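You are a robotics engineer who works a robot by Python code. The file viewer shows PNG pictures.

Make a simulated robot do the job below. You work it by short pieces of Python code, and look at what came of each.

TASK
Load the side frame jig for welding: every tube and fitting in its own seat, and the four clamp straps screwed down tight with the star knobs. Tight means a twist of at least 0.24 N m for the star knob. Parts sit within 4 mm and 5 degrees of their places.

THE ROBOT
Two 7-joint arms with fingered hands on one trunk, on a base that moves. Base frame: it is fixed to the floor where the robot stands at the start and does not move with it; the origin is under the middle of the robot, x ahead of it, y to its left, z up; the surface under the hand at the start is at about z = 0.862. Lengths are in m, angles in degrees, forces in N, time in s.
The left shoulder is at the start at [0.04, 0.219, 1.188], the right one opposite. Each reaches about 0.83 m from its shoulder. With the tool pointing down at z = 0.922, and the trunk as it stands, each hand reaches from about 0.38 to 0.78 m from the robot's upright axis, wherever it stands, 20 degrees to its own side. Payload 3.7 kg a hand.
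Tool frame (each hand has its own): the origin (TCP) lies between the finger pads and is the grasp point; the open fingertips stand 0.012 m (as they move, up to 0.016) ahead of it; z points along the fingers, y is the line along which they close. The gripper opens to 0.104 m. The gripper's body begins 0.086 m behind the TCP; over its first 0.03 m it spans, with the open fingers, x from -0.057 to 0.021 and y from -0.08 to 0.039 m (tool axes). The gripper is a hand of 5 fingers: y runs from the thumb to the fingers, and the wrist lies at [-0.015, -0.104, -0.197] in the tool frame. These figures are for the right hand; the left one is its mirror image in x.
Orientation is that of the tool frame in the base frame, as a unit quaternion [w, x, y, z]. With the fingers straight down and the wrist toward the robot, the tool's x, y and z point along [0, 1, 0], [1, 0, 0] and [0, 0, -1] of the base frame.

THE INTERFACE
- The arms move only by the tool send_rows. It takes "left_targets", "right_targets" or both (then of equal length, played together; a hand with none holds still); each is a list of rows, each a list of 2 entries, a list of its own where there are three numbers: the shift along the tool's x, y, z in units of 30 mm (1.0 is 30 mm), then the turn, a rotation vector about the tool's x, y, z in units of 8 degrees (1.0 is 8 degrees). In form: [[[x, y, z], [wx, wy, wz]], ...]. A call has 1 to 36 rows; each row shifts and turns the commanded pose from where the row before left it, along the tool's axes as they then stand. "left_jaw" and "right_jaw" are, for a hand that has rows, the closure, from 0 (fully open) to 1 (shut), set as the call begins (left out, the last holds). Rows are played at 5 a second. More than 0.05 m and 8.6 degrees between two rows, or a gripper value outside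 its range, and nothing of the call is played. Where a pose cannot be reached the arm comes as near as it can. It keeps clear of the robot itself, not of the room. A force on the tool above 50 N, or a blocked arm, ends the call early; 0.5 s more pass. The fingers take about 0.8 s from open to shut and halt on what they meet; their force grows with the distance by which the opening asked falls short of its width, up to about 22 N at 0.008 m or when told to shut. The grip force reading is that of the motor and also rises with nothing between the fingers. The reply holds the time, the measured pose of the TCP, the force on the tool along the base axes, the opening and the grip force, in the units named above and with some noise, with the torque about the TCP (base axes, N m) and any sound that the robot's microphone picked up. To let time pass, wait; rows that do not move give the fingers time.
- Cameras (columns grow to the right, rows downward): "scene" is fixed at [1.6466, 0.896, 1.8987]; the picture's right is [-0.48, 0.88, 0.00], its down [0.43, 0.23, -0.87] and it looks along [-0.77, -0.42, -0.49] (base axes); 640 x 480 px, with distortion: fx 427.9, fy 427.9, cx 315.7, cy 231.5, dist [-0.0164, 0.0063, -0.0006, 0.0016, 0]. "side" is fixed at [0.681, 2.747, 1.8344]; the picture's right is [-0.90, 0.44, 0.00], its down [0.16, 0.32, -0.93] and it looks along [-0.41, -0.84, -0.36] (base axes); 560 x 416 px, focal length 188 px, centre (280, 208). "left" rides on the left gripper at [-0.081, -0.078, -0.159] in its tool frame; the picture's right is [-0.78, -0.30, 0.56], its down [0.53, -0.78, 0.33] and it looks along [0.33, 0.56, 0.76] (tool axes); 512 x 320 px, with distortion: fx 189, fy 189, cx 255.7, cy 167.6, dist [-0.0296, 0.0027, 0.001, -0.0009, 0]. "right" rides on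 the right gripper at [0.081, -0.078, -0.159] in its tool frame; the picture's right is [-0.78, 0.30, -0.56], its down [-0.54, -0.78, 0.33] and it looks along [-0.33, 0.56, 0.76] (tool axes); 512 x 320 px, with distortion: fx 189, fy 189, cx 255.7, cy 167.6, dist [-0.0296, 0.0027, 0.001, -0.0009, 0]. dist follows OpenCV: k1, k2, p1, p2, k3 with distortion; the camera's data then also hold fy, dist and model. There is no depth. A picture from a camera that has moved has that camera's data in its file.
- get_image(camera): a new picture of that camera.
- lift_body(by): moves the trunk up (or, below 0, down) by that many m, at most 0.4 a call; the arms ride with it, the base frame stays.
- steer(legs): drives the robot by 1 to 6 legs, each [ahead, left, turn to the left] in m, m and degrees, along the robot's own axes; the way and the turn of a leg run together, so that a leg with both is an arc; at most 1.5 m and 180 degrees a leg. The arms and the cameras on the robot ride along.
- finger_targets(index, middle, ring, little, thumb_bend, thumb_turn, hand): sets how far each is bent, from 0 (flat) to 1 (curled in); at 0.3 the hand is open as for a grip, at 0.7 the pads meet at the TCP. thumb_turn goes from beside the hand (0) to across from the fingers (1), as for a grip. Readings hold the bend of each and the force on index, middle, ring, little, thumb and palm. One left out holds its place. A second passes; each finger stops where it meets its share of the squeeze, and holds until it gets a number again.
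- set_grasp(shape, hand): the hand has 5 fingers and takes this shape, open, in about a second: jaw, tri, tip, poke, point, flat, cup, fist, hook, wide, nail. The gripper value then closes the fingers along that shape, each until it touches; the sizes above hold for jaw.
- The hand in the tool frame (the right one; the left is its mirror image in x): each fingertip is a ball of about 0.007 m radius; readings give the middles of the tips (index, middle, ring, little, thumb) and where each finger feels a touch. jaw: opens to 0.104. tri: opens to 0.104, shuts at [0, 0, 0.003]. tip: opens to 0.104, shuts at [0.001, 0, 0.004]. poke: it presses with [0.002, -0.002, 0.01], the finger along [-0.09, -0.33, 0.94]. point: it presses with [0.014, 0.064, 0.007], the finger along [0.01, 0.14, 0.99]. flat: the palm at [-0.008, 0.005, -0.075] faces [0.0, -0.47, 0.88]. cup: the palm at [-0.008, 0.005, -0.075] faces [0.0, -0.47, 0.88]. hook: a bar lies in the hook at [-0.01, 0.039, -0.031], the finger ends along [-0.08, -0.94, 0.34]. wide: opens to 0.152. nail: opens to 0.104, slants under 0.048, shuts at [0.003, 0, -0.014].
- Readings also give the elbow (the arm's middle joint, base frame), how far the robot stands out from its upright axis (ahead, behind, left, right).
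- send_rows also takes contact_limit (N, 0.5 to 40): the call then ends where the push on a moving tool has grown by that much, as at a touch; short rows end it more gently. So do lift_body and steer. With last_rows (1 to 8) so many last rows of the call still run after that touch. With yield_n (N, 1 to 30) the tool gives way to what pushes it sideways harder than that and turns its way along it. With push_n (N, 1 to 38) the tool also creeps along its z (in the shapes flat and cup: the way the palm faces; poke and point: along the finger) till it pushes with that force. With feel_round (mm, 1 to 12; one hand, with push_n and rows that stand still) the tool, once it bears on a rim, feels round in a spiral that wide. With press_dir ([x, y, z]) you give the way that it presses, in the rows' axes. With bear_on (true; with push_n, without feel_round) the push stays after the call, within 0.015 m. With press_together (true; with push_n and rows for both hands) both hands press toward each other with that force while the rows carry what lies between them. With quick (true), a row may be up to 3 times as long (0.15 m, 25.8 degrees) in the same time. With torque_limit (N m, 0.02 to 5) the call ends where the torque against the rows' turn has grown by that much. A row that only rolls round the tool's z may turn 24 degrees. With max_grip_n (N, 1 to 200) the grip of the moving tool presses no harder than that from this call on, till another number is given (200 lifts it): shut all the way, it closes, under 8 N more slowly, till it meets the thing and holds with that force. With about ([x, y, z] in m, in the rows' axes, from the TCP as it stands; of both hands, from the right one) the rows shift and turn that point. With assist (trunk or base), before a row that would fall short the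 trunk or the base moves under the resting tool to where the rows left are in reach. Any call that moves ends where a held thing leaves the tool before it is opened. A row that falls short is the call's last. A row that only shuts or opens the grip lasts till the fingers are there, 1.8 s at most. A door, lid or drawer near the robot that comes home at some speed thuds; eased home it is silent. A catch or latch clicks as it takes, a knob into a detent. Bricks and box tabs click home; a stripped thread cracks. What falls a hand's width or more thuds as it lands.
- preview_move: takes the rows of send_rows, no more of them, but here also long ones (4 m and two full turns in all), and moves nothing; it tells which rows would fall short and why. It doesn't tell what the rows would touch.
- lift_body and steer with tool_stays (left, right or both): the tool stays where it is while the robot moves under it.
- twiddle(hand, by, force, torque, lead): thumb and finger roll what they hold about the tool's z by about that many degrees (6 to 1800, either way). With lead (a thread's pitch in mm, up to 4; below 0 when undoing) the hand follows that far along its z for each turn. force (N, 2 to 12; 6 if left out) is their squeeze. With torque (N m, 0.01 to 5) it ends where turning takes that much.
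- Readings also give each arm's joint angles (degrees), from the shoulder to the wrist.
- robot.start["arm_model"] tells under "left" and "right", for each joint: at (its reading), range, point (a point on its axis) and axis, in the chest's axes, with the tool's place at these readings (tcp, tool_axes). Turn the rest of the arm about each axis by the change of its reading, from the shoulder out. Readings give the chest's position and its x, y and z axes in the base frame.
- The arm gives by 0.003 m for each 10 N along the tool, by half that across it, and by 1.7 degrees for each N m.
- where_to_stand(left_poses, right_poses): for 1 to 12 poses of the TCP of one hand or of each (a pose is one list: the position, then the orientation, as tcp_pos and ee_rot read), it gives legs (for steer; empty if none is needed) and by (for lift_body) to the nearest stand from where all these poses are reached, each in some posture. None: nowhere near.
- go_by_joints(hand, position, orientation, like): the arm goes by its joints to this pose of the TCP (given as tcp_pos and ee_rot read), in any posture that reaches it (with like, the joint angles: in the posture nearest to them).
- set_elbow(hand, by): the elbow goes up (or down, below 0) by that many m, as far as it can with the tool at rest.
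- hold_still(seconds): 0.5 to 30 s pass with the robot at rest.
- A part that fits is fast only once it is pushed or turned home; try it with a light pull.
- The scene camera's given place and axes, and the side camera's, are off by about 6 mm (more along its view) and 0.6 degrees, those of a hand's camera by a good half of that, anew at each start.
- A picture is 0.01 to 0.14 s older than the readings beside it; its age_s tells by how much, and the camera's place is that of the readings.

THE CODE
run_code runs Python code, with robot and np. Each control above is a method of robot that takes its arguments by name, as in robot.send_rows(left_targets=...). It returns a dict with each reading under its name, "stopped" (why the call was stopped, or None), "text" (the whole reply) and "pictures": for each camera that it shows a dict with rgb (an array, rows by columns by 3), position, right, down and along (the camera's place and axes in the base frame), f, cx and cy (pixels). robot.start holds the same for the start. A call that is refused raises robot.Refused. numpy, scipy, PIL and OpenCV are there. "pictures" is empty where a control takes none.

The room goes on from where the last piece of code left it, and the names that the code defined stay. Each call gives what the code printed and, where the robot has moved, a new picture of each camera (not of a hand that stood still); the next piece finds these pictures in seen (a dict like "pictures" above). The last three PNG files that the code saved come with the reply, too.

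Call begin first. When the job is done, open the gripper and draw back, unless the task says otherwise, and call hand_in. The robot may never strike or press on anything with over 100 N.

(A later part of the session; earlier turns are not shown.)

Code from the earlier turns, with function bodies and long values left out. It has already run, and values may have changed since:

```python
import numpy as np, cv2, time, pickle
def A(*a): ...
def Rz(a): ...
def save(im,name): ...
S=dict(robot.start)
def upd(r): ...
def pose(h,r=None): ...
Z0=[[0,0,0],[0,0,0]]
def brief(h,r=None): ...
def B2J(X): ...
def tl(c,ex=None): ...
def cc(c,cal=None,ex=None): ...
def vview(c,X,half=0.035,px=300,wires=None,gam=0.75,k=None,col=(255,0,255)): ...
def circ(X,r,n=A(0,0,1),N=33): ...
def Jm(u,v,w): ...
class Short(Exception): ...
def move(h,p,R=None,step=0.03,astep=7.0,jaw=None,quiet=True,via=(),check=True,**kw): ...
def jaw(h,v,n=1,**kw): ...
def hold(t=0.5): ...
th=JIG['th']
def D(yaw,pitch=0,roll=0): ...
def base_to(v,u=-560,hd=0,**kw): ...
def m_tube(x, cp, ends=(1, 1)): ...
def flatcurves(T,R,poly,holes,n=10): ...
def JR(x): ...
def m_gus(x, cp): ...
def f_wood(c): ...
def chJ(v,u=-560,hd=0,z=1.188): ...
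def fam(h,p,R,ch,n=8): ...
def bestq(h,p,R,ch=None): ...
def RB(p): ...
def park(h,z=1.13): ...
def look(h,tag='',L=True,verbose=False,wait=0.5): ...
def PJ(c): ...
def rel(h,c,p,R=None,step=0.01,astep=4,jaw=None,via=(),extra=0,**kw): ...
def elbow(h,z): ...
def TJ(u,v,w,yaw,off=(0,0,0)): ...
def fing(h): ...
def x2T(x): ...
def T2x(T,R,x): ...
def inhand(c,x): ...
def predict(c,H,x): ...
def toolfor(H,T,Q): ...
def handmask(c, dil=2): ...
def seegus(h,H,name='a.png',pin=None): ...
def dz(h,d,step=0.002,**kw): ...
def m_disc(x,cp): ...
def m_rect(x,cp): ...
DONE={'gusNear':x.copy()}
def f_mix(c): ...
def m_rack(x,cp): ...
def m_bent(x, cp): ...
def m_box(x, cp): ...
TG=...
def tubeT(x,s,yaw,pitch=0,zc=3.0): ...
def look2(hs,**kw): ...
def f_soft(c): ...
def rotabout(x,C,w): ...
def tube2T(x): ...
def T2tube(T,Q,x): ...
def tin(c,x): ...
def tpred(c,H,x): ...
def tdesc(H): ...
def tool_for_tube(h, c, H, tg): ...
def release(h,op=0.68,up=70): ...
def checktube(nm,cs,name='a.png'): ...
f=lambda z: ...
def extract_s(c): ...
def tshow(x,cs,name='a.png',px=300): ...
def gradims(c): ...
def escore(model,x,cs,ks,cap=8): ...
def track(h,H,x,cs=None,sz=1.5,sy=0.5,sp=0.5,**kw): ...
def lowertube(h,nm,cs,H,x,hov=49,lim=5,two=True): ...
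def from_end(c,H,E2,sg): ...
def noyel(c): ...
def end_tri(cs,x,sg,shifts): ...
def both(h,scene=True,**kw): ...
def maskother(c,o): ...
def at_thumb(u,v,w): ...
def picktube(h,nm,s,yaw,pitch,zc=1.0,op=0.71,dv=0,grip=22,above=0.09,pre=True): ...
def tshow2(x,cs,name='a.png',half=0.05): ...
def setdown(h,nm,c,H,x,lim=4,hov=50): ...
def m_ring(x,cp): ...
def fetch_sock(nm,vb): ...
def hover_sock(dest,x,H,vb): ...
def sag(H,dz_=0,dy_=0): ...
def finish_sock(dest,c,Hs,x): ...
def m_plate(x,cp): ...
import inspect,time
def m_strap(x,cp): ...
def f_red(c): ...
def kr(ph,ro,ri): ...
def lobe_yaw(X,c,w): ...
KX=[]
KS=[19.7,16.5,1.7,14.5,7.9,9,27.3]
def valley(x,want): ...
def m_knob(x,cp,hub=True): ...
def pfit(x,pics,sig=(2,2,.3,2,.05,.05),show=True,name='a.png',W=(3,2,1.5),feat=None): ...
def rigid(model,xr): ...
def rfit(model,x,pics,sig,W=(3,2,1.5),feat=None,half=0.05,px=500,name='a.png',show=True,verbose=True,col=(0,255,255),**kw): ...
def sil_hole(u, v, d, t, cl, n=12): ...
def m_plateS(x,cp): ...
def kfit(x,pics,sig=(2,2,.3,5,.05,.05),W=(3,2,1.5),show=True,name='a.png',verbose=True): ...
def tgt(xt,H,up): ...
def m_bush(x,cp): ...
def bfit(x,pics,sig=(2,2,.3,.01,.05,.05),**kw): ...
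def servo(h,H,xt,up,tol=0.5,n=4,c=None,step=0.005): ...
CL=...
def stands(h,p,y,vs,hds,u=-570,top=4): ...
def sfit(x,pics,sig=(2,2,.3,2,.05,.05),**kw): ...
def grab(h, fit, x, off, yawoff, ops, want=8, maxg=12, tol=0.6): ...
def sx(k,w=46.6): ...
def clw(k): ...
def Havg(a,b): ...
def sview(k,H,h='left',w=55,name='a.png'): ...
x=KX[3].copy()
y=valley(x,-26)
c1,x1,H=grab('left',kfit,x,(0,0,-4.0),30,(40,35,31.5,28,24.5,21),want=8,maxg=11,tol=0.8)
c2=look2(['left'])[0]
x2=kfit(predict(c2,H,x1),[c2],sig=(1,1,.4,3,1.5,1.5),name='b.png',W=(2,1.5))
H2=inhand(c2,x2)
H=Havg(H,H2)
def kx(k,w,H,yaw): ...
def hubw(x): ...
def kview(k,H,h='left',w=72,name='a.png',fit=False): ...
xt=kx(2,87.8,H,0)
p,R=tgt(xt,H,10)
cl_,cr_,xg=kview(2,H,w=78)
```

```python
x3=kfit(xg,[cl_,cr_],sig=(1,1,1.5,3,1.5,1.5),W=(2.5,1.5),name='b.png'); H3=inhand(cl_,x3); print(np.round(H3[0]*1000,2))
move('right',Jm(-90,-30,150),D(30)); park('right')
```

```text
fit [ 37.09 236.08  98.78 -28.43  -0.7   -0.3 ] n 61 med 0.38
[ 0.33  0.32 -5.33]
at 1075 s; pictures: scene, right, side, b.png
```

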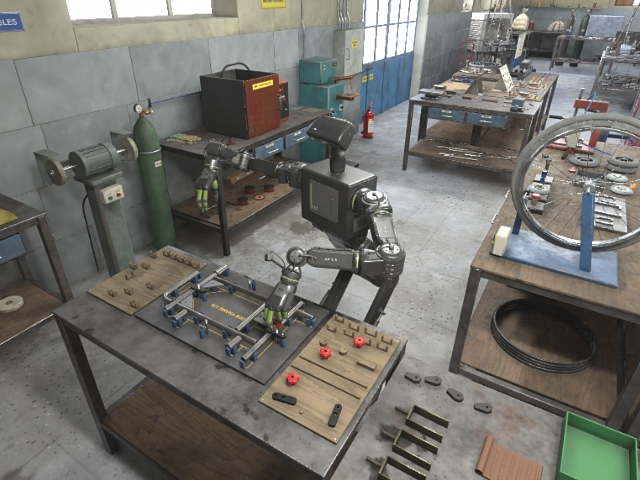

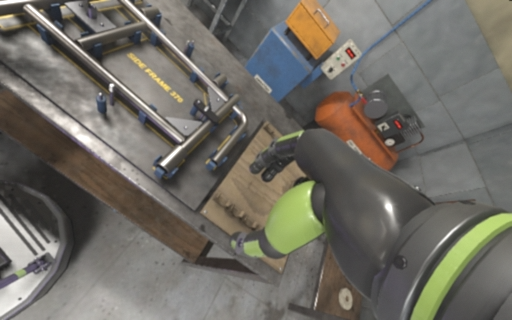

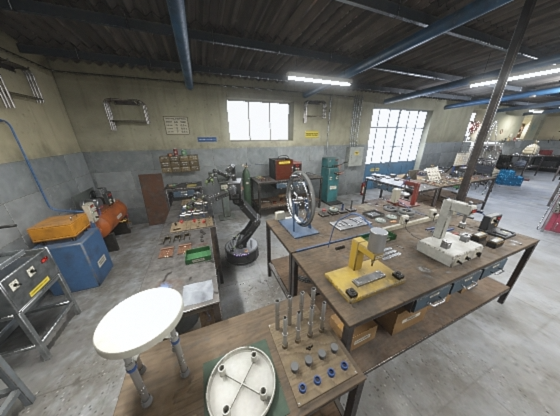

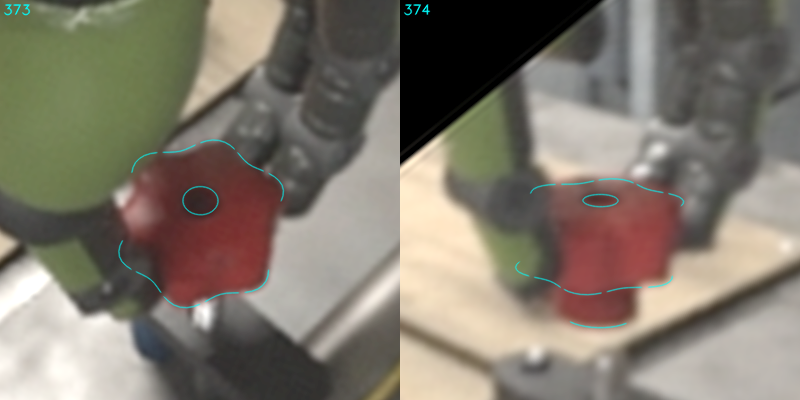

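```python
H=(H3[0],H[1]); xt=kx(2,87.8,H,0)
c=servo('left',H,xt,2.5,tol=0.4,n=5)
p,R=tgt(xt,H,-8); r=rel('left',c,p,R,step=0.001,contact_limit=2.5); print(r['text'])
c=look2(['left'])[0]; xg=predict(c,H,xt); print(np.round(xg[:6],2)); x4=kfit(xg,[c],sig=(1,1,.3,3,1.5,1.5),W=(2,1.5))
```

```text
105 [ 36.52 234.54  99.32 -26.12  -0.04   0.06]
100 [ 38.53 234.13  90.46 -26.12   0.29  -0.24]
94 [ 37.69 234.85  90.13 -26.13  -0.15   0.  ]
99 [ 37.65 233.5   90.03 -26.12  -0.17   0.04]
STOP stopped in row 11 (left hand): the force on the tool changed by as much as was asked; the commanded pose now lies on the row's line, as far along as the tool got
clock: 1082.2
left_tcp_pos: [0.7516, 0.2806, 0.9377]
left_ee_rot: [0.002, 0.728, 0.686, 0.0]
left_wrist_force: [-0.7, -0.3, -0.1]
left_torque: [0.01, -0.04, 0.0]
left_opening: 0.0298
left_grip_force: 11.0
left_shape: tri
left_bend: [0.58, 0.59, 1.0, 1.0, 0.58, 1.0]
left_finger forces: [4.2, 5.3, 0.1, 0.0, 10.3, 0.1]
left_fingertips: [[-0.0094, 0.0223, 0.0037], [0.0088, 0.0204, 0.0043], [0.0254, -0.0052, -0.0644], [0.0369, -0.006, -0.0705], [-0.0018, -0.0209, 0.002]]
left_touch: [[-0.0092, 0.0175, 0.0037], [0.0091, 0.016, 0.0037], -, -, [-0.0002, -0.0168, 0.0031]]
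left_joint angles: [77.7, 51.4, -82.5, 101.1, 47.7, -74.0, 69.4]
left_elbow: [0.518, 0.5657, 1.1431]
right_tcp_pos: [0.4389, -0.2339, 1.1299]
right_ee_rot: [-0.001, 0.667, 0.745, 0.0]
right_wrist_force: [-0.3, -0.3, -0.4]
right_torque: [0.04, 0.0, 0.03]
right_opening: 0.0648
right_grip_force: 0.0
right_shape: tri
right_bend: [0.45, 0.46, 0.95, 0.96, 0.45, 1.0]
right_finger forces: [0.0, 0.1, 0.1, 0.1, 0.1, 0.1]
right_fingertips: [[0.0092, 0.0385, 0.0041], [-0.0084, 0.0379, 0.0047], [-0.0249, -0.0066, -0.0561], [-0.0364, -0.0094, -0.0612], [-0.0003, -0.0388, 0.0023]]
right_joint angles: [83.2, 78.1, -53.3, 113.1, 93.7, -81.8, 11.3]
right_elbow: [0.0872, -0.3212, 1.1904]
left joints allow a turn about the tool's z of: [140.0, -130.0]
trunk travel left (down, up): [-0.423, 0.049]
robot x, y, heading: [0.1388, 0.2139, -18.5]
stands out: [0.619, 0.328, 0.524, 0.597]
chest position: [0.1384, 0.2134, 1.1856]
chest axes: [[0.949, -0.3154, -0.0017], [0.3154, 0.949, 0.0006], [0.0015, -0.0011, 1.0]]
stops so far: 1
stopped in row 11 (left hand): the force on the tool changed by as much as was asked; the commanded pose now lies on the row's line, as far along as the tool got
[ 37.87 234.    80.95 -26.11   0.05  -0.  ]
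fit [ 37.73 233.74  80.88 -26.54  -0.02  -0.33] n 48 med 0.24
at 1083 s; pictures: scene, left, side, a.png
```

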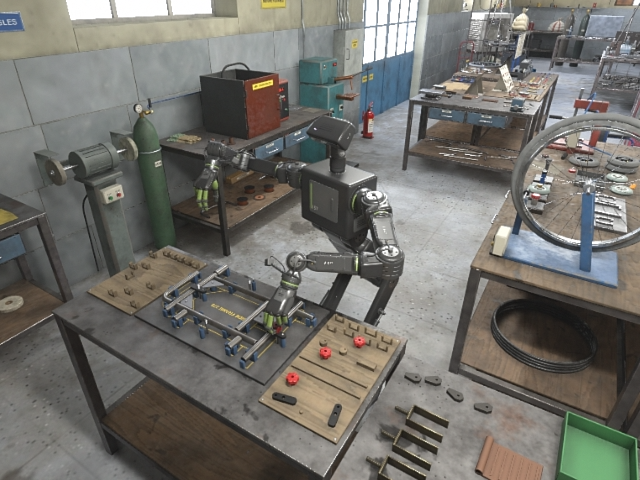

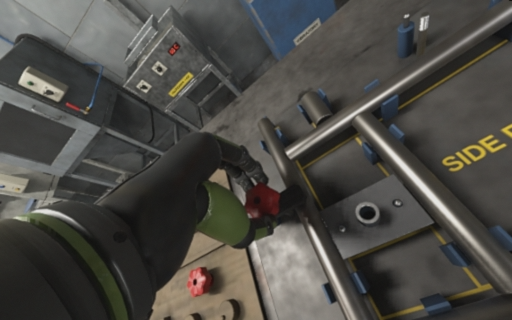

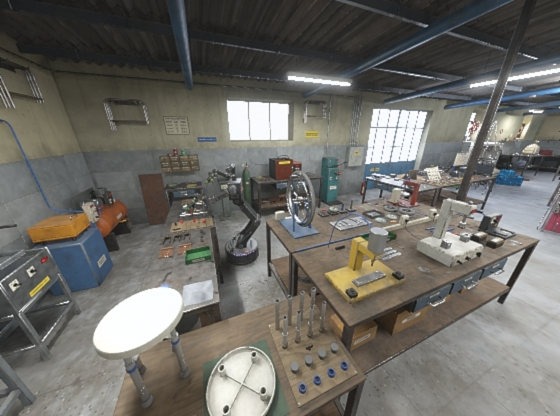

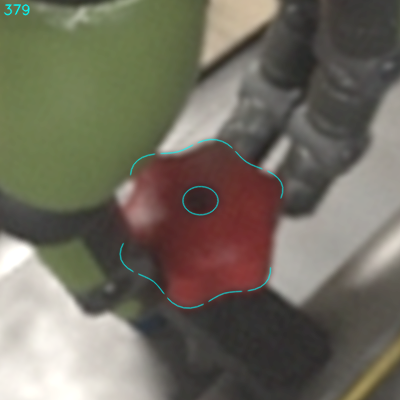

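```python
def turn(h,deg,step=8,**kw):
    n=int(np.ceil(abs(deg)/step)); rows=[[[0,0,0],[0,0,deg/n/8]]]*n
    return upd(robot.send_rows(**{h+'_targets':rows},**kw))
def rep(h,r=None):
    p,R=pose(h); Rj=Rz(-th)@R; 
    print('t %.0f'%S['clock'],np.round(B2J(p)*1000,1),'yaw %.1f'%np.degrees(np.arctan2(Rj[1,1],Rj[0,1])),'F',S[h+'_wrist_force'],'T',S[h+'_torque'],'op',S[h+'_opening'],'ff',[S[h+'_finger forces'][i] for i in (0,1,4)],(r['stopped'] if r else ''),[ (k,r[k]) for k in (r or {}) if 'sound' in k or 'heard' in k])
rep('left')
r=turn('left',112,push_n=3,torque_limit=0.15); rep('left',r); print(r['text'][-600:])
c=look2(['left'])[0]; xg=predict(c,H,xt); print(c['nl'],np.round(xg[:6],2)); x4=kfit(xg,[c],sig=(1,1,.3,3,1.5,1.5),W=(2,1.5))
```

```text
t 1083 [ 37.9 233.1  75.1] yaw -0.0 F [1.2, 0.2, 0.3] T [0.0, -0.03, -0.01] op 0.0298 ff [4.5, 5.8, 9.7]  []
t 1086 [ 36.1 233.9  75.7] yaw -112.2 F [0.2, 3.0, 2.1] T [0.01, 0.0, 0.02] op 0.0298 ff [3.8, 5.0, 11.5] None []
ight_fingertips: [[0.0092, 0.0385, 0.0041], [-0.0084, 0.0379, 0.0047], [-0.0249, -0.0066, -0.0561], [-0.0364, -0.0094, -0.0612], [-0.0003, -0.0388, 0.0023]]
right_joint angles: [83.2, 78.2, -53.2, 113.2, 93.7, -81.8, 11.3]
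right_elbow: [0.0872, -0.3212, 1.1904]
left joints allow a turn about the tool's z of: [30.0, -250.0]
trunk travel left (down, up): [-0.423, 0.049]
robot x, y, heading: [0.1388, 0.214, -18.5]
stands out: [0.633, 0.328, 0.47, 0.597]
chest position: [0.1385, 0.2136, 1.1856]
chest axes: [[0.949, -0.3153, -0.0018], [0.3153, 0.949, 0.0003], [0.0016, -0.0009, 1.0]]
stops so far: 1
47 [  38.17  233.44   81.16 -138.12   -0.15    0.51]
fit [  38.02  233.69   81.12 -136.96    0.08    0.19] n 48 med 0.24
at 1087 s; pictures: scene, left, side, a.png
```

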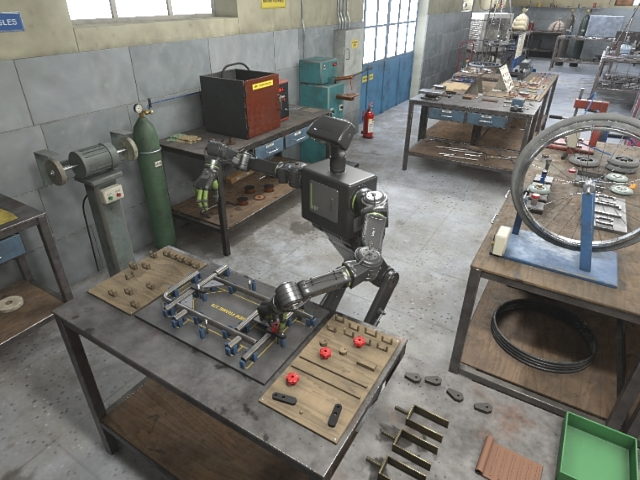

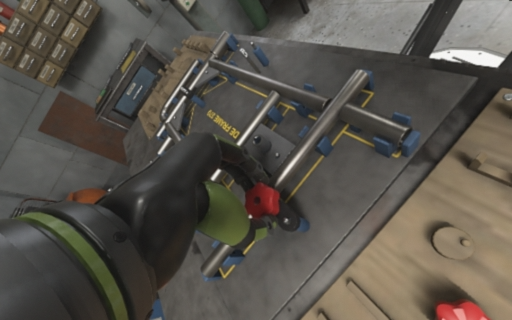

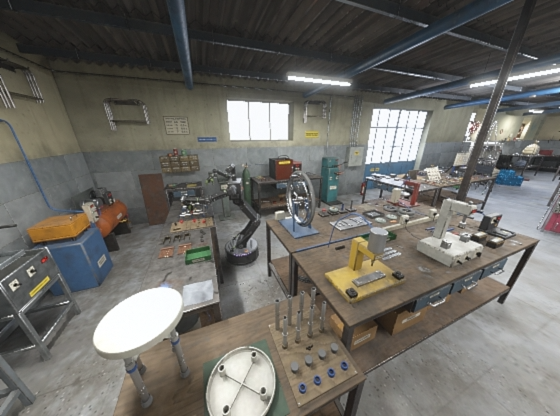

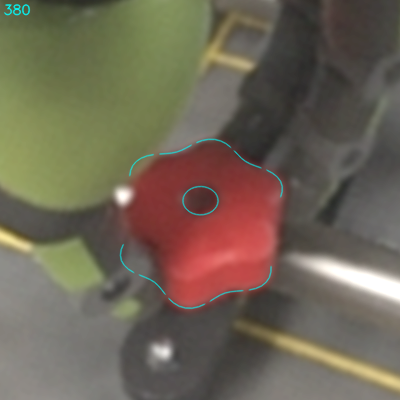

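```python
KW={}
def kcentre(h,k,w,lob,off=(0.3,0.3,-4.5),tol=0.8,show=False,yaw=None):
    # look at the knob on its stud, line the hand up with a valley; lob: guess of a lobe heading
    for i in range(3):
        c=look2([h])[0]; P,R=tl(c)
        T=P+R@A(*off)/1000; x0=np.array([*(B2J(T)*1000)[:2],w,lob,0,0,*KS])
        yl=np.degrees(np.angle(lobe_yaw(x0,c,w-6)))/6 if lob is None else lob; x0[3]=yl
        x=kfit(x0,[c],sig=(2,2,.2,6,.05,.05),show=show,verbose=False); Hh=inhand(c,x); e=Hh[0]*1000-A(*off)
        y0=PJ(c)[5]; dy=valley(x,y0)-y0
        print('  nl',c['nl'],'knob',np.round(x[:4],1),'err',np.round(e,1),'dyaw %.1f'%dy)
        if (np.abs(e[:2]).max()<tol and abs(e[2])<1.2 and abs(dy)<4) or i==2: break
        if np.abs(e).max()>6: raise Short('knob far off')
        rel(h,c,P+R@e/1000,D(y0+dy),step=0.003,contact_limit=3); lob=x[3]
    return c,x
def hyaw(h):
    Rj=Rz(-th)@pose(h)[1]; return np.degrees(np.arctan2(Rj[1,1],Rj[0,1]))
def stroke(h,k,w,ys,deg,tl_=0.15,close=(33,28,24),maxg=11,push=3):
    y0=hyaw(h); jaw(h,1-50/104,3)
    back=60*round((ys-y0)/60)
    r=turn(h,-back,step=20)
    if r['stopped']: raise Short(r['stopped'])
    c,x=kcentre(h,k,w,y0+back-28)
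    for op in close: jaw(h,1-op/104,2,max_grip_n=maxg)
    rep(h)
    kw=dict(push_n=push) if push else {}
    r=turn(h,deg,step=10,torque_limit=tl_,**kw); rep(h,r)
    return r
w=80.3
for i in range(2):
    r=stroke('left',2,w,66,178); w-=0.62
    if r['stopped']: break
c=look2(['left'])[0]; xg=predict(c,H,xt); print(c['nl'],np.round(xg[:6],2)); x4=kfit(xg,[c],sig=(1,1,.3,3,1.5,1.5),W=(2,1.5))
```

```text
nl 53 knob [ 37.6 234.   80.3  39.5] err [-0.3  2.  -1.6] dyaw 1.4
  nl 55 knob [ 37.7 233.9  80.3  39.3] err [ 0.3 -0.7 -0.2] dyaw -0.4
t 1096 [ 39.4 234.1  76. ] yaw 69.7 F [-2.0, -2.4, -0.3] T [0.03, 0.01, 0.02] op 0.0287 ff [3.7, 4.2, 9.9]  []
t 1100 [ 37.6 234.2  74.9] yaw -108.5 F [-3.0, 0.3, 1.0] T [0.0, 0.03, -0.02] op 0.0309 ff [5.4, 5.4, 9.1] None []
  nl 54 knob [ 37.7 234.   79.7  41.8] err [ 1.3 -0.6 -1.8] dyaw 0.2
  nl 56 knob [ 37.6 234.   79.7  41.5] err [-0.4  0.3 -0.4] dyaw -0.1
t 1110 [ 37.7 234.2  75.3] yaw 71.6 F [1.4, 0.9, 0.0] T [0.04, -0.02, 0.03] op 0.0298 ff [4.9, 5.3, 9.3]  []
t 1114 [ 37.4 234.1  73.5] yaw -106.4 F [-3.7, -0.6, 2.3] T [-0.02, 0.03, 0.03] op 0.0303 ff [5.9, 5.8, 9.3] None []
49 [  38.33  232.99   79.1  -132.59   -0.02    0.86]
fit [  37.69  233.27   79.05 -133.25    0.21    0.55] n 49 med 0.20
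at 1114 s; pictures: scene, left, side, a.png
```

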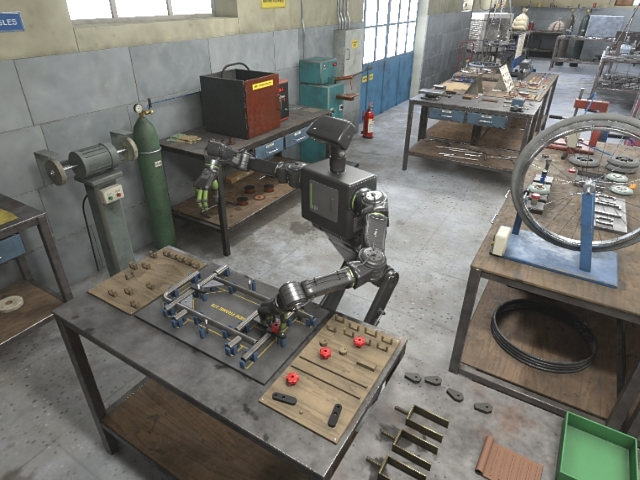

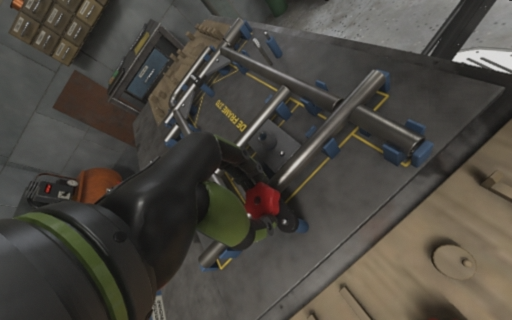

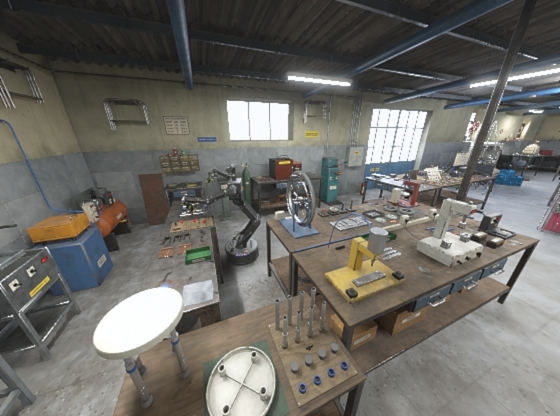

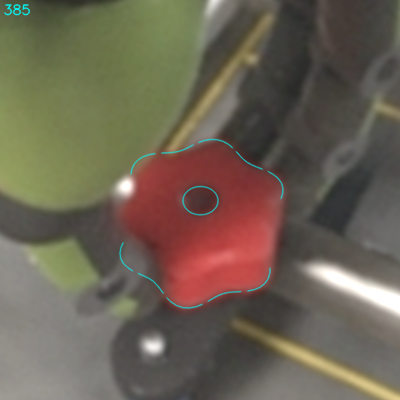

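```python
def kheight(c,x,k):
    x0=x.copy(); x0[:2]=CL[k].get('ax',CL[k]['stud']); x0[4:6]=0
    return kfit(x0,[c],sig=(.03,.03,3,4,.05,.05),show=False,verbose=False,W=(2.5,1.5))[2]
CL[2]['ax']=(37.65,233.95)
def stroke(h,k,w,ys,deg,tl_=0.15,close=(33,28,24),maxg=11,push=3,step=10):
    y0=hyaw(h); jaw(h,1-50/104,3)
    back=60*round((ys-y0)/60)
    r=turn(h,-back,step=20)
    if r['stopped']: raise Short(r['stopped'])
    c,x=kcentre(h,k,w,y0+back-28)
    if c['nl']>15: KW[k]=kheight(c,x,k); print('  height %.2f (assumed %.2f)'%(KW[k],w))
    for op in close: jaw(h,1-op/104,2,max_grip_n=maxg)
    rep(h)
    kw=dict(push_n=push) if push else {}
    r=turn(h,deg,step=step,torque_limit=tl_,**kw); rep(h,r)
    return r
for i in range(5):
    r=stroke('left',2,w,66,181); w=(w+KW[2])/2-0.62
    if r['stopped']: break
```

```text
nl 53 knob [ 37.9 233.9  79.1  44.4] err [-0.3  1.  -2.1] dyaw 1.0
  nl 54 knob [ 38.1 233.7  79.   44.5] err [-0.3 -0.5 -0.6] dyaw 0.1
  height 78.41 (assumed 79.06)
t 1124 [ 38.  235.2  73.7] yaw 74.5 F [-1.2, -0.8, 0.5] T [-0.01, 0.03, 0.0] op 0.0278 ff [4.3, 4.9, 11.0]  []
t 1128 [ 37.6 234.3  73.1] yaw -106.6 F [-4.3, -2.2, 3.2] T [-0.04, 0.02, 0.03] op 0.0279 ff [5.2, 7.3, 9.9] None []
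  nl 52 knob [ 37.9 234.2  78.1  44.8] err [ 1.6 -0.7 -1.8] dyaw 1.2
  nl 52 knob [ 37.8 234.2  78.1  44.8] err [-0.5 -1.  -0.5] dyaw -0.1
  nl 48 knob [ 37.8 234.1  78.1  45. ] err [-0.2  0.6  0.5] dyaw -0.0
  height 78.23 (assumed 78.11)
t 1141 [ 37.6 234.3  73.8] yaw 75.0 F [-0.7, 0.1, -0.4] T [0.01, -0.02, 0.0] op 0.0282 ff [5.8, 5.0, 10.5]  []
t 1145 [ 37.6 233.1  72.5] yaw -106.6 F [0.1, -1.0, 3.9] T [0.03, 0.0, 0.01] op 0.0282 ff [5.9, 5.7, 10.6] None []
  nl 55 knob [ 37.6 234.2  77.6  44.4] err [ 0.2  0.1 -1.4] dyaw 0.7
  nl 56 knob [ 37.6 234.2  77.6  43.9] err [-0.2 -0.2 -0. ] dyaw -0.3
  height 77.94 (assumed 77.55)
t 1154 [ 37.5 235.8  73.4] yaw 74.3 F [0.0, -0.1, 0.2] T [0.01, 0.0, 0.01] op 0.0295 ff [4.8, 4.3, 10.1]  []
t 1158 [ 38.2 234.3  71.4] yaw -106.8 F [-1.1, -0.7, 2.5] T [0.0, -0.01, 0.05] op 0.0285 ff [5.6, 5.5, 9.9] None []
  nl 53 knob [ 37.9 233.8  77.1  43.4] err [-0.4 -0.8 -4.1] dyaw 0.0
  nl 57 knob [ 37.8 234.   77.1  42.9] err [0.7 0.1 0.7] dyaw -0.5
  height 77.06 (assumed 77.12)
t 1168 [ 39.  233.5  72.4] yaw 73.4 F [-0.9, -1.0, -0.2] T [0.02, -0.01, 0.02] op 0.0294 ff [4.8, 4.6, 9.9]  []
t 1172 [ 37.6 233.5  70.8] yaw -107.7 F [-4.6, -0.1, 2.9] T [-0.05, 0.03, 0.0] op 0.0288 ff [5.6, 5.6, 9.7] None []
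  nl 57 knob [ 37.6 234.1  76.5  41.7] err [ 0.1  1.3 -1.8] dyaw -0.6
  nl 57 knob [ 37.7 233.9  76.4  41.6] err [-0.  -0.1  0.2] dyaw -0.2
  height 76.27 (assumed 76.47)
t 1182 [ 38.9 235.   72.6] yaw 71.8 F [-0.3, 1.2, 0.2] T [0.01, 0.01, -0.03] op 0.0298 ff [5.0, 5.2, 9.4]  []
t 1186 [ 36.9 233.   70.7] yaw -109.5 F [-3.9, -0.6, 2.8] T [-0.04, 0.0, 0.03] op 0.0296 ff [6.7, 5.7, 10.0] None []
at 1186 s; pictures: scene, left, side
```

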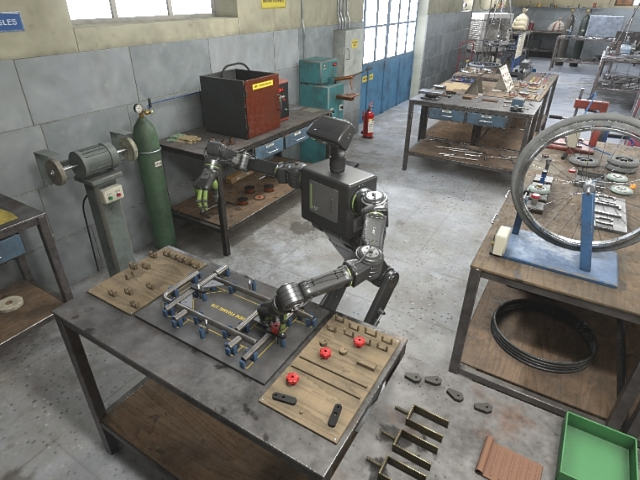

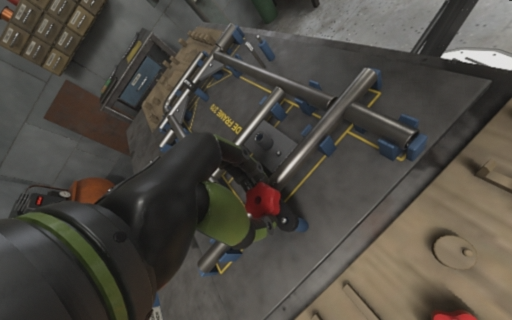

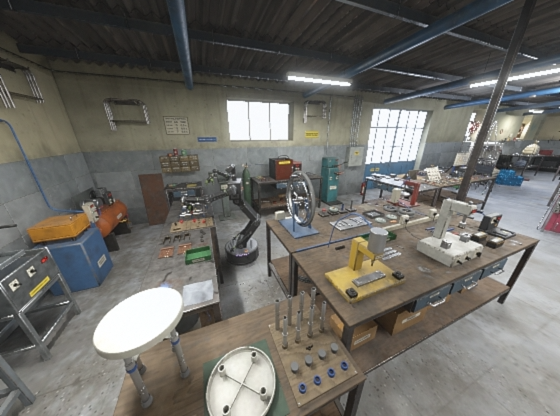

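```python
for i in range(3):
    r=stroke('left',2,w,66,180,tl_=0.12,step=6,maxg=14,close=(33,27,22),push=2); w=(w+KW[2])/2-0.62
    if r['stopped']: break
print(r['text'][-400:])
r=hold(1.0); rep('left'); print([ (k,v) for k,v in r.items() if 'mean' in k])
```

```text
nl 54 knob [ 37.6 234.1  75.7  41.1] err [ 0.2 -0.1 -1.2] dyaw 0.6
  height 75.99 (assumed 75.75)
t 1195 [ 38.3 234.2  70.5] yaw 70.5 F [-0.2, 0.2, 1.5] T [-0.03, -0.05, 0.01] op 0.0277 ff [7.1, 6.5, 12.8]  []
t 1200 [ 38.5 233.2  70.4] yaw -9.1 F [0.2, -2.7, 0.3] T [0.01, -0.07, 0.06] op 0.0279 ff [6.6, 7.5, 13.9] stopped in row 15 (left hand): the torque grew by the amount asked; the commanded pose is now the measured one []
[130.0, -140.0]
trunk travel left (down, up): [-0.422, 0.05]
robot x, y, heading: [0.1388, 0.214, -18.5]
stands out: [0.621, 0.328, 0.529, 0.597]
chest position: [0.1378, 0.2117, 1.184]
chest axes: [[0.949, -0.3153, -0.002], [0.3153, 0.949, 0.0009], [0.0016, -0.0015, 1.0]]
stops so far: 1
stopped in row 15 (left hand): the torque grew by the amount asked; the commanded pose is now the measured one
t 1201 [ 38.6 233.2  70.5] yaw -9.0 F [-0.3, -2.4, -0.3] T [0.01, -0.04, 0.06] op 0.0279 ff [6.5, 7.2, 14.2]  []
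[('left_mean force', [-0.54, -1.85, 0.16]), ('right_mean force', [0.14, -0.05, -0.12])]
at 1201 s; pictures: scene, left, side
```

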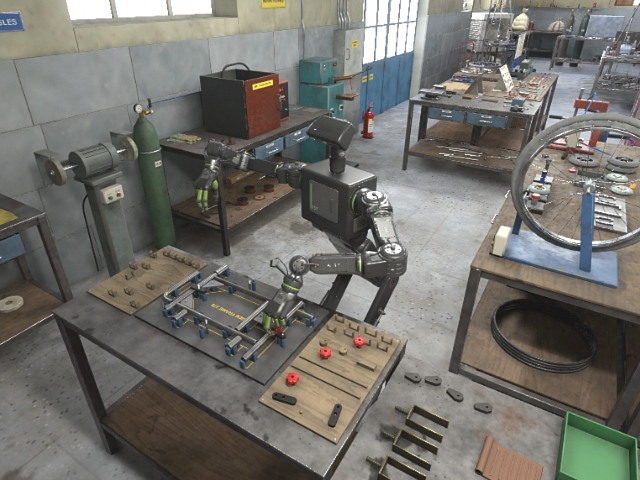

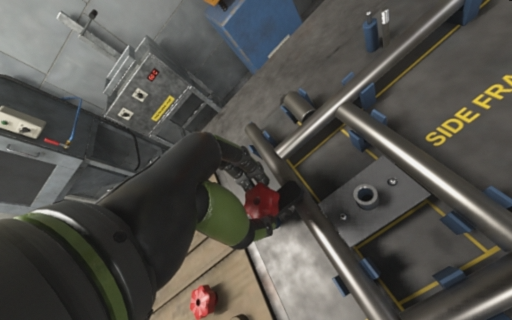

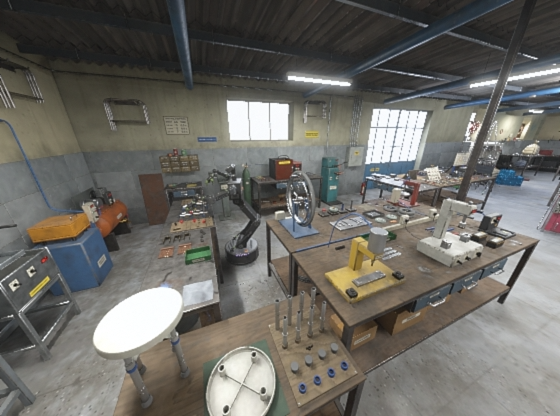

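```python
def tq(h,n=4):
    v=[]
    for i in range(n): upd(robot.send_rows(**{h+'_targets':[Z0]})); v.append(S[h+'_torque']+S[h+'_wrist_force'])
    return np.mean(v,0)
def tighten(h,goal=0.36,step=3,nmax=25,x=None):
    log=[]
    for i in range(nmax):
        r=turn(h,step,step=step); t=tq(h,3)
        print('yaw %.1f Tz %.3f'%(hyaw(h),t[2]),np.round(t,2),[S[h+'_finger forces'][j] for j in (0,1,4)],S[h+'_opening'],r['stopped'] or '',[l for l in r['text'].split('\n') if 'sound' in l or 'hear' in l])
        log.append(t[2])
        if t[2]>=goal: break
        if len(log)>4 and t[2]<max(log)-0.06: print('slipping?'); break
    return log
jaw('left',1.0,3,max_grip_n=22); print(tq('left'))
c=look2(['left'])[0]; x0=np.array([*CL[2]['ax'],75.5,hyaw('left')-28,0,0,*KS]); xa=kfit(x0,[c],sig=(1,1,.3,6,.05,.05),name='b.png')
log=tighten('left',goal=0.25,nmax=10)
c=look2(['left'])[0]; x0=xa.copy(); x0[3]=hyaw('left')-22; xb_=kfit(x0,[c],sig=(1,1,.3,8,.05,.05),W=(4,2,1.5)); print(PJ(c))
```

```text
[-0.0375 -0.045   0.045  -1.15   -2.4     0.45  ]
fit [ 37.93 233.98  75.45 -37.14  -0.    -0.  ] n 53 med 0.22
yaw -12.0 Tz 0.060 [-0.02 -0.04  0.06  0.2  -2.93 -0.37] [11.8, 8.8, 20.1] 0.0252  []
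yaw -14.8 Tz 0.150 [-0.04 -0.03  0.15 -1.47 -2.   -0.13] [10.3, 9.2, 22.6] 0.0247  []
yaw -18.1 Tz 0.163 [-0.01 -0.07  0.16 -1.17 -2.73  0.2 ] [11.0, 12.1, 22.0] 0.0241  []
yaw -21.0 Tz 0.177 [-0.01 -0.01  0.18 -1.6  -3.43 -0.27] [11.2, 11.9, 22.4] 0.0246  []
yaw -24.1 Tz 0.177 [ 0.01 -0.04  0.18 -1.03 -3.03 -0.1 ] [11.0, 12.1, 22.0] 0.0246  []
yaw -26.8 Tz 0.193 [-0.01 -0.02  0.19 -3.43 -4.43 -0.27] [10.8, 11.6, 22.5] 0.0246  []
yaw -29.8 Tz 0.213 [-0.01 -0.04  0.21 -3.6  -4.    0.2 ] [10.3, 11.3, 22.7] 0.0248  []
yaw -33.1 Tz 0.230 [-0.01 -0.01  0.23 -3.9  -3.47 -0.37] [10.0, 11.4, 22.7] 0.0248  []
yaw -36.0 Tz 0.240 [-0.04 -0.04  0.24 -5.03 -3.03  0.23] [10.0, 10.9, 23.2] 0.0248  []
yaw -38.7 Tz 0.263 [-0.02 -0.02  0.26 -3.9  -3.23 -0.1 ] [10.0, 11.4, 22.6] 0.0248  []
fit [ 38.22 233.65  75.51 -57.55   0.    -0.  ] n 45 med 0.15
[ 37.255  232.269   69.6508  -0.0025   0.2976 -38.7176]
at 1218 s; pictures: scene, left, side, b.png, a.png
```

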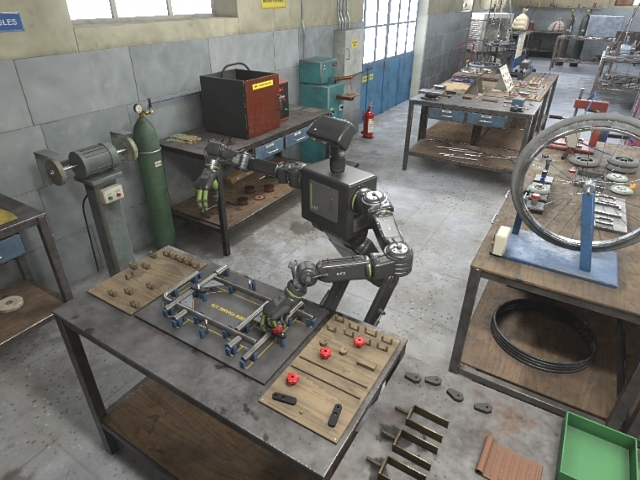

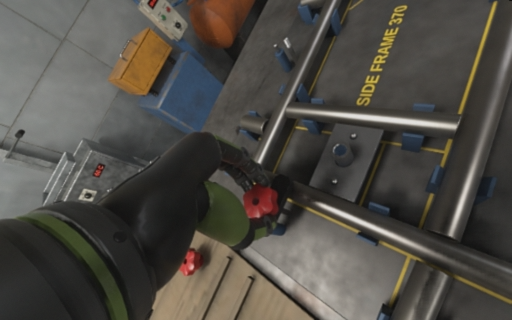

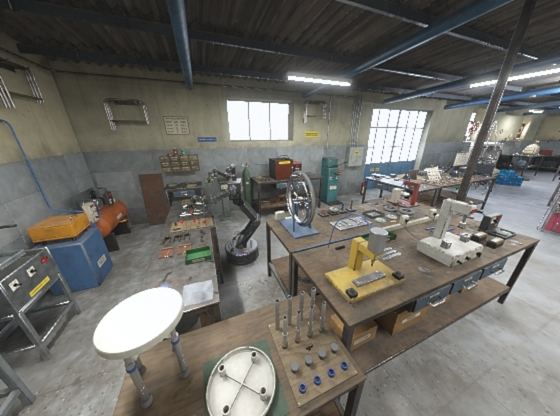

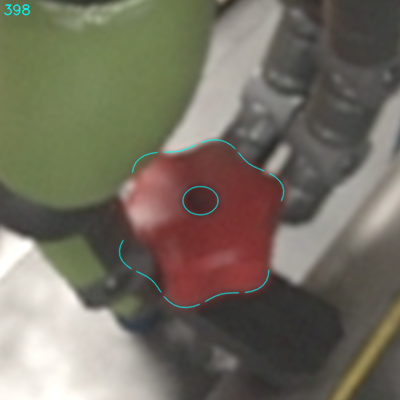

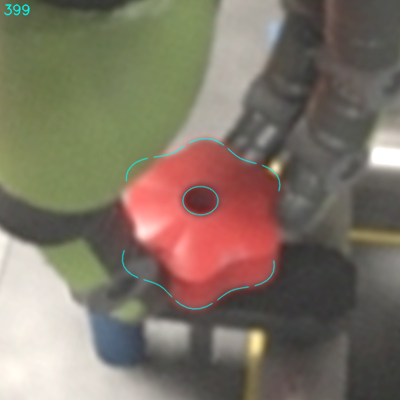

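```python
log=tighten('left',goal=0.35,nmax=12)
print(tq('left',6))
c=look2(['left'])[0]; x0=xb_.copy(); x0[3]=hyaw('left')-16; xc_=kfit(x0,[c],sig=(1,1,.3,8,.05,.05),W=(4,2,1.5)); print(PJ(c))
```

```text
yaw -41.9 Tz 0.267 [ 0.02 -0.02  0.27 -4.1  -3.07  0.17] [8.6, 11.7, 22.3] 0.0248  []
yaw -45.2 Tz 0.263 [ 0.01 -0.04  0.26 -3.8  -3.47  0.1 ] [10.7, 12.1, 21.9] 0.0249  []
yaw -47.7 Tz 0.277 [-0.   -0.01  0.28 -3.9  -3.6  -0.13] [10.3, 11.9, 22.4] 0.0251  []
yaw -50.9 Tz 0.287 [-0.04 -0.05  0.29 -5.7  -1.87  0.3 ] [9.8, 12.1, 24.0] 0.0253  []
yaw -53.8 Tz 0.287 [ 0.01  0.01  0.29 -5.23 -1.53 -0.1 ] [9.4, 11.8, 22.8] 0.0248  []
yaw -56.8 Tz 0.333 [-0.03 -0.01  0.33 -5.7  -2.23  0.  ] [8.9, 12.1, 23.3] 0.0249  []
yaw -59.7 Tz 0.353 [-0.05 -0.02  0.35 -5.47 -1.6   0.47] [8.6, 13.0, 23.9] 0.0248  []
[-0.0583 -0.0333  0.3733 -6.2    -1.7     0.7667]
fit [ 38.29 233.33  75.62 -76.52   0.    -0.  ] n 47 med 0.19
[ 36.5567 232.479   69.7557  -0.199    0.4156 -59.7666]
at 1231 s; pictures: scene, left, side, a.png
```

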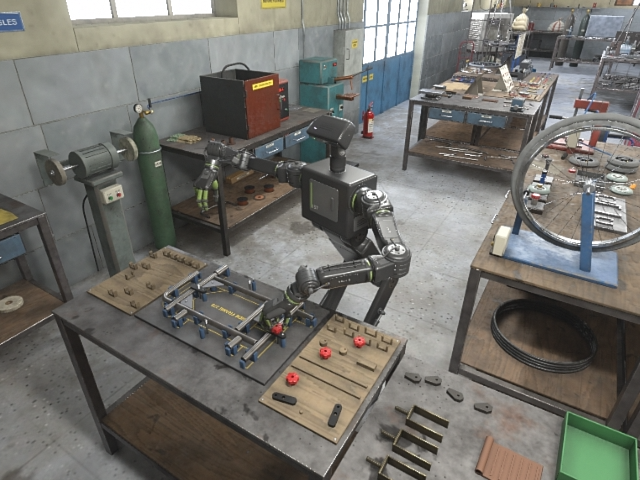

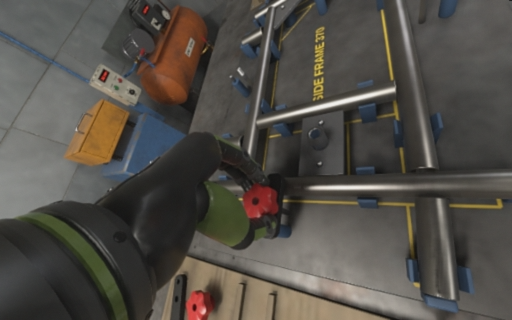

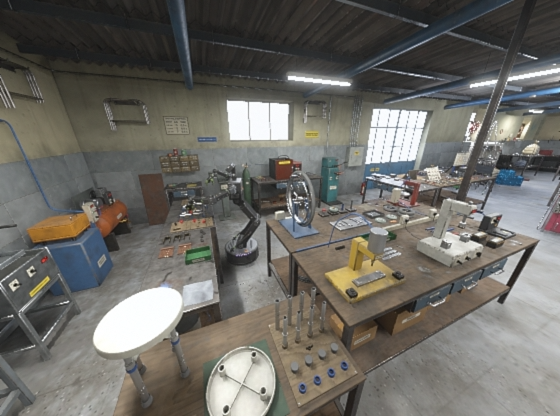

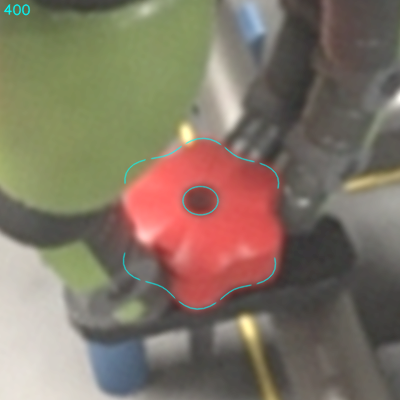

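```python
def unload(h):
    turn(h,-8,step=4); print(np.round(tq(h,3),2)); jaw(h,1-36/104,2); release(h,1-52/104,50); print('zero',np.round(tq(h,5),3))
unload('left')
c=look2(['left'])[0]; xk=kfit(xc_,[c],sig=(1,1,.3,8,.05,.05),name='b.png'); DONE['knob2']=xk
xs=sfit(DONE['strap2'],[c],sig=(1,1,.3,2,.5,.5),feat=f_soft,W=(2.5,1.5),px=600)
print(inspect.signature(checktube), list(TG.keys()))
```

```text
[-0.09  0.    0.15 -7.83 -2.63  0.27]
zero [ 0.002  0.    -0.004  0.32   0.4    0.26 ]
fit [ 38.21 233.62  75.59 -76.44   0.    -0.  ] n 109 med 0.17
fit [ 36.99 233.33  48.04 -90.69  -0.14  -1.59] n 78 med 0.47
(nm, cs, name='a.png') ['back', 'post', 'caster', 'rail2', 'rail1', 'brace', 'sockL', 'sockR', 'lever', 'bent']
at 1241 s; pictures: scene, left, side, b.png, a.png
```

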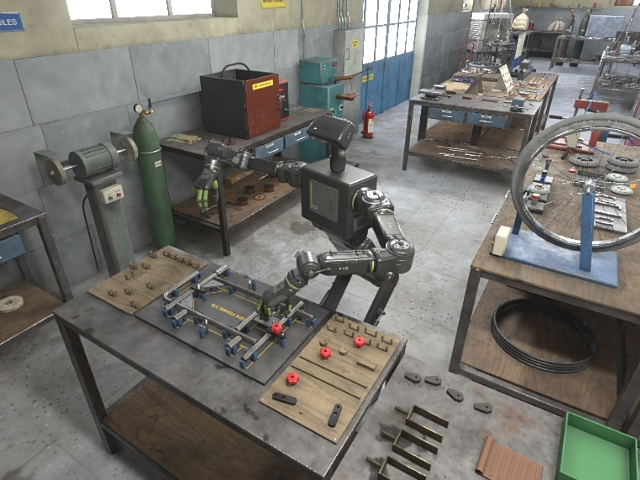

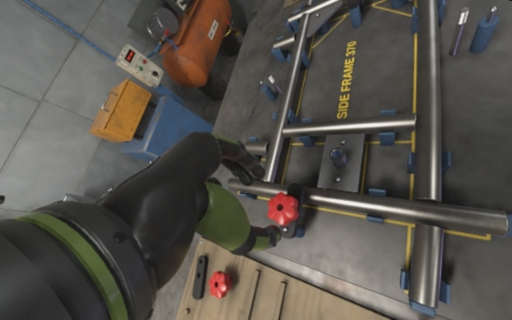

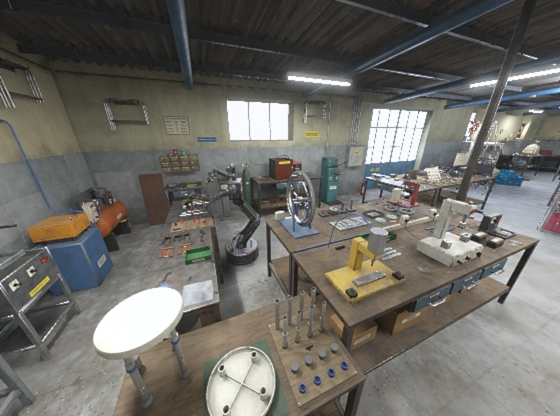

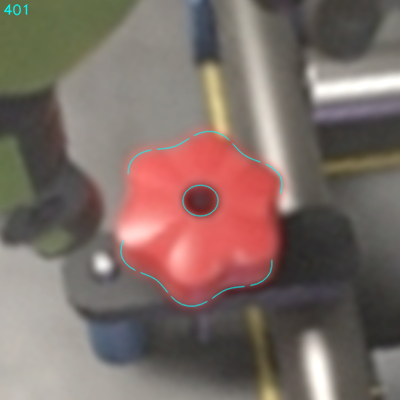

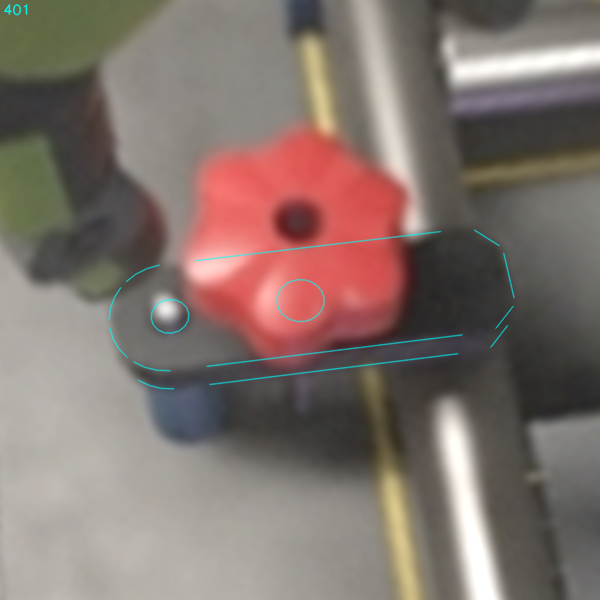

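```python
x=KX[2].copy(); y=valley(x,-24); x[3]=y-30
move('left',Jm(x[0],x[1],70),D(y),jaw=0.5,via=[(Jm(80,290,135),D(-35)),(Jm(x[0]-10,x[1]-10,120),D(y))])
c1,x1,H=grab('left',kfit,x,(0,0,-4.0),30,(40,35,31.5,28,24.5,21),want=8,maxg=11,tol=0.8)
r=dz('left',60,0.008); print(brief('left'),S['left_finger forces'])
c2=look2(['left'])[0]; x2=kfit(predict(c2,H,x1),[c2],sig=(1,1,.4,3,1.5,1.5),name='b.png',W=(2,1.5)); H2=inhand(c2,x2); print(np.round(H2[0]*1000,2),np.round(predict(c2,H,x1)[:6],2))
H=Havg(H,H2)
move('left',Jm(20,300,160),D(-15),via=[(Jm(120,360,150),D(-20))])
for v,u,hd in [(-270,-580,-15),(-200,-580,-15)]:
    print(v,hd,[(y,(bestq('left',Jm(-2.6,-161.5,75),D(y),chJ(v,u,hd)) or [None])[0]) for y in (75,0,-110)])
```

```text
fit [149.07 371.14  24.56 -54.15  -0.02   0.02] n 108 med 0.26
fit [149.19 371.29  24.41 -53.99  -0.02   0.02] n 81 med 0.28
err [ 1.2 -0.7  0.5] [149.3 369.9  20.9  -0.1  -0.1 -24. ]
fit [149.37 371.17  24.28 -53.83  -0.02   0.02] n 75 med 0.25
err [-0.3  0.2  0.4] [149.4 371.5  20.7  -0.   -0.1 -24. ]
40 0.0389 [0.0, 0.0, 0.1, 0.0, 0.1, 0.0]
35 0.0351 [0.1, 0.0, 0.0, 0.1, 0.0, 0.1]
31.5 0.0323 [2.8, 2.9, 0.0, 0.0, 5.6, 0.0]
28 0.029 [3.4, 3.4, 0.0, 0.1, 6.6, 0.0]
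24.5 0.0298 [5.2, 5.1, 0.0, 0.0, 10.2, 0.1]
[[-0.009, 0.0172, 0.0045], [0.0087, 0.0169, 0.0029], None, None, [0.0001, -0.0171, 0.0031]]
fit [150.03 371.23  24.23 -53.86  -0.02   0.02] n 49 med 0.21
[ 0.13  0.71 -3.45] [149.3 371.4  20.8  -0.   -0.1 -24. ]
left p=[0.8701 0.4134 0.9429] z=[ 0.004 -0.002 -1.   ] y=[ 0.889 -0.458  0.004] F=[0.2, 0.2, -0.8] T=[0.04, 0.0, -0.03] open=0.0297 grip=11.3 stop=None [5.2, 5.0, 0.0, 0.1, 10.1, 0.0]
fit [150.   372.69  83.72 -52.95  -0.18   0.74] n 60 med 0.30
[ 0.32  0.83 -3.21] [149.81 372.57  83.95 -53.82  -0.02   0.08]
-270 -15 [(75, 21), (0, 35), (-110, 39)]
-200 -15 [(75, 21), (0, 40), (-110, 41)]
at 1258 s; pictures: scene, left, side, a.png, b.png
```

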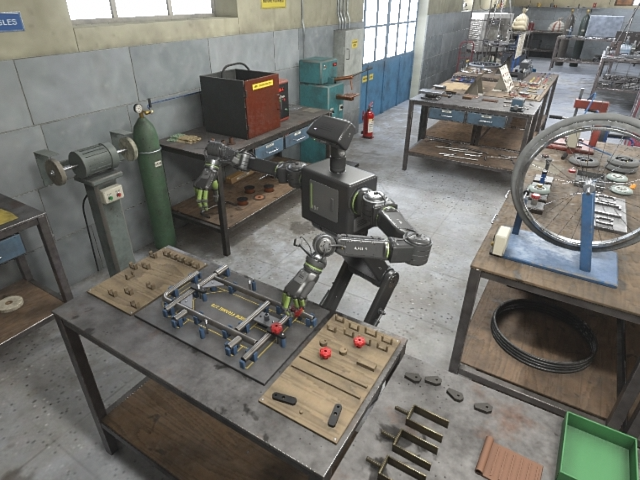

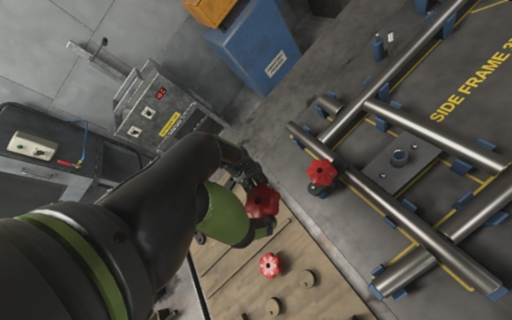

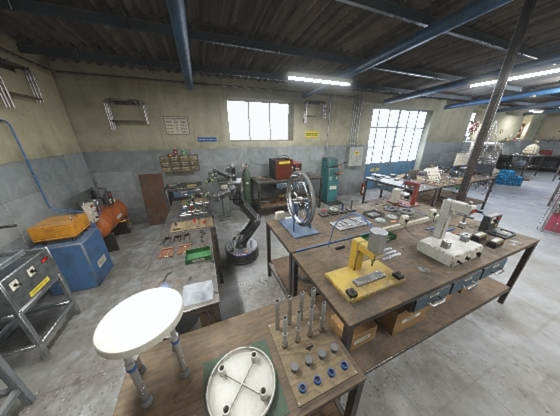

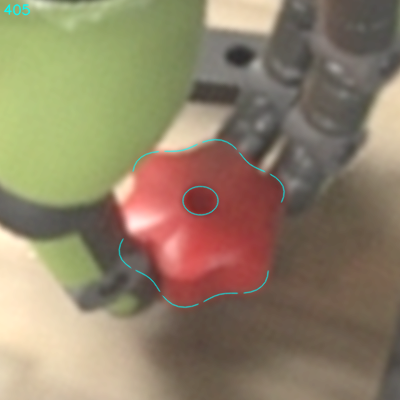

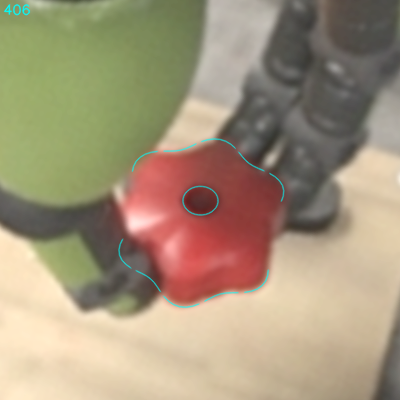

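```python
H=(H[0]+A(-0.5,-0.5,-1.0)/1000,H[1])
base_to(-220,u=-580,hd=-15)
xt=kx(4,87.8,H,0); p,R=tgt(xt,H,8)
move('left',p,R,via=[(p+A(0,0,0.05),R)])
move('right',Jm(-110,-365,65),D(45),via=[(Jm(-130,-400,150),D(35))])
cl_,cr_,xg=kview(4,H,w=78)
x3=kfit(xg,[cl_,cr_],sig=(1,1,1.5,3,1.5,1.5),W=(2.5,1.5),name='b.png'); H3=inhand(cl_,x3); print(np.round(H[0]*1000,2),np.round(H3[0]*1000,2))
```

```text
base [-583. -219.] -15.5 None
22 0 [  -2.26 -161.57   95.06  -29.38    0.14   -0.05] left p=[ 0.6868 -0.1108  0.9536] z=[-0.    -0.008 -1.   ] y=[ 0.998 -0.058  0.   ] F=[0.8, -0.8, -0.5] T=[-0.01, 0.01, 0.01] open=0.0280 grip=9.7 stop=None
fit [  -1.9  -162.21   95.93  -28.74   -0.12    0.41] n 74 med 0.29
[-0.27  0.27 -4.33] [-0.93  0.63 -5.19]
at 1267 s; pictures: scene, right, left, side, a.png, b.png
```

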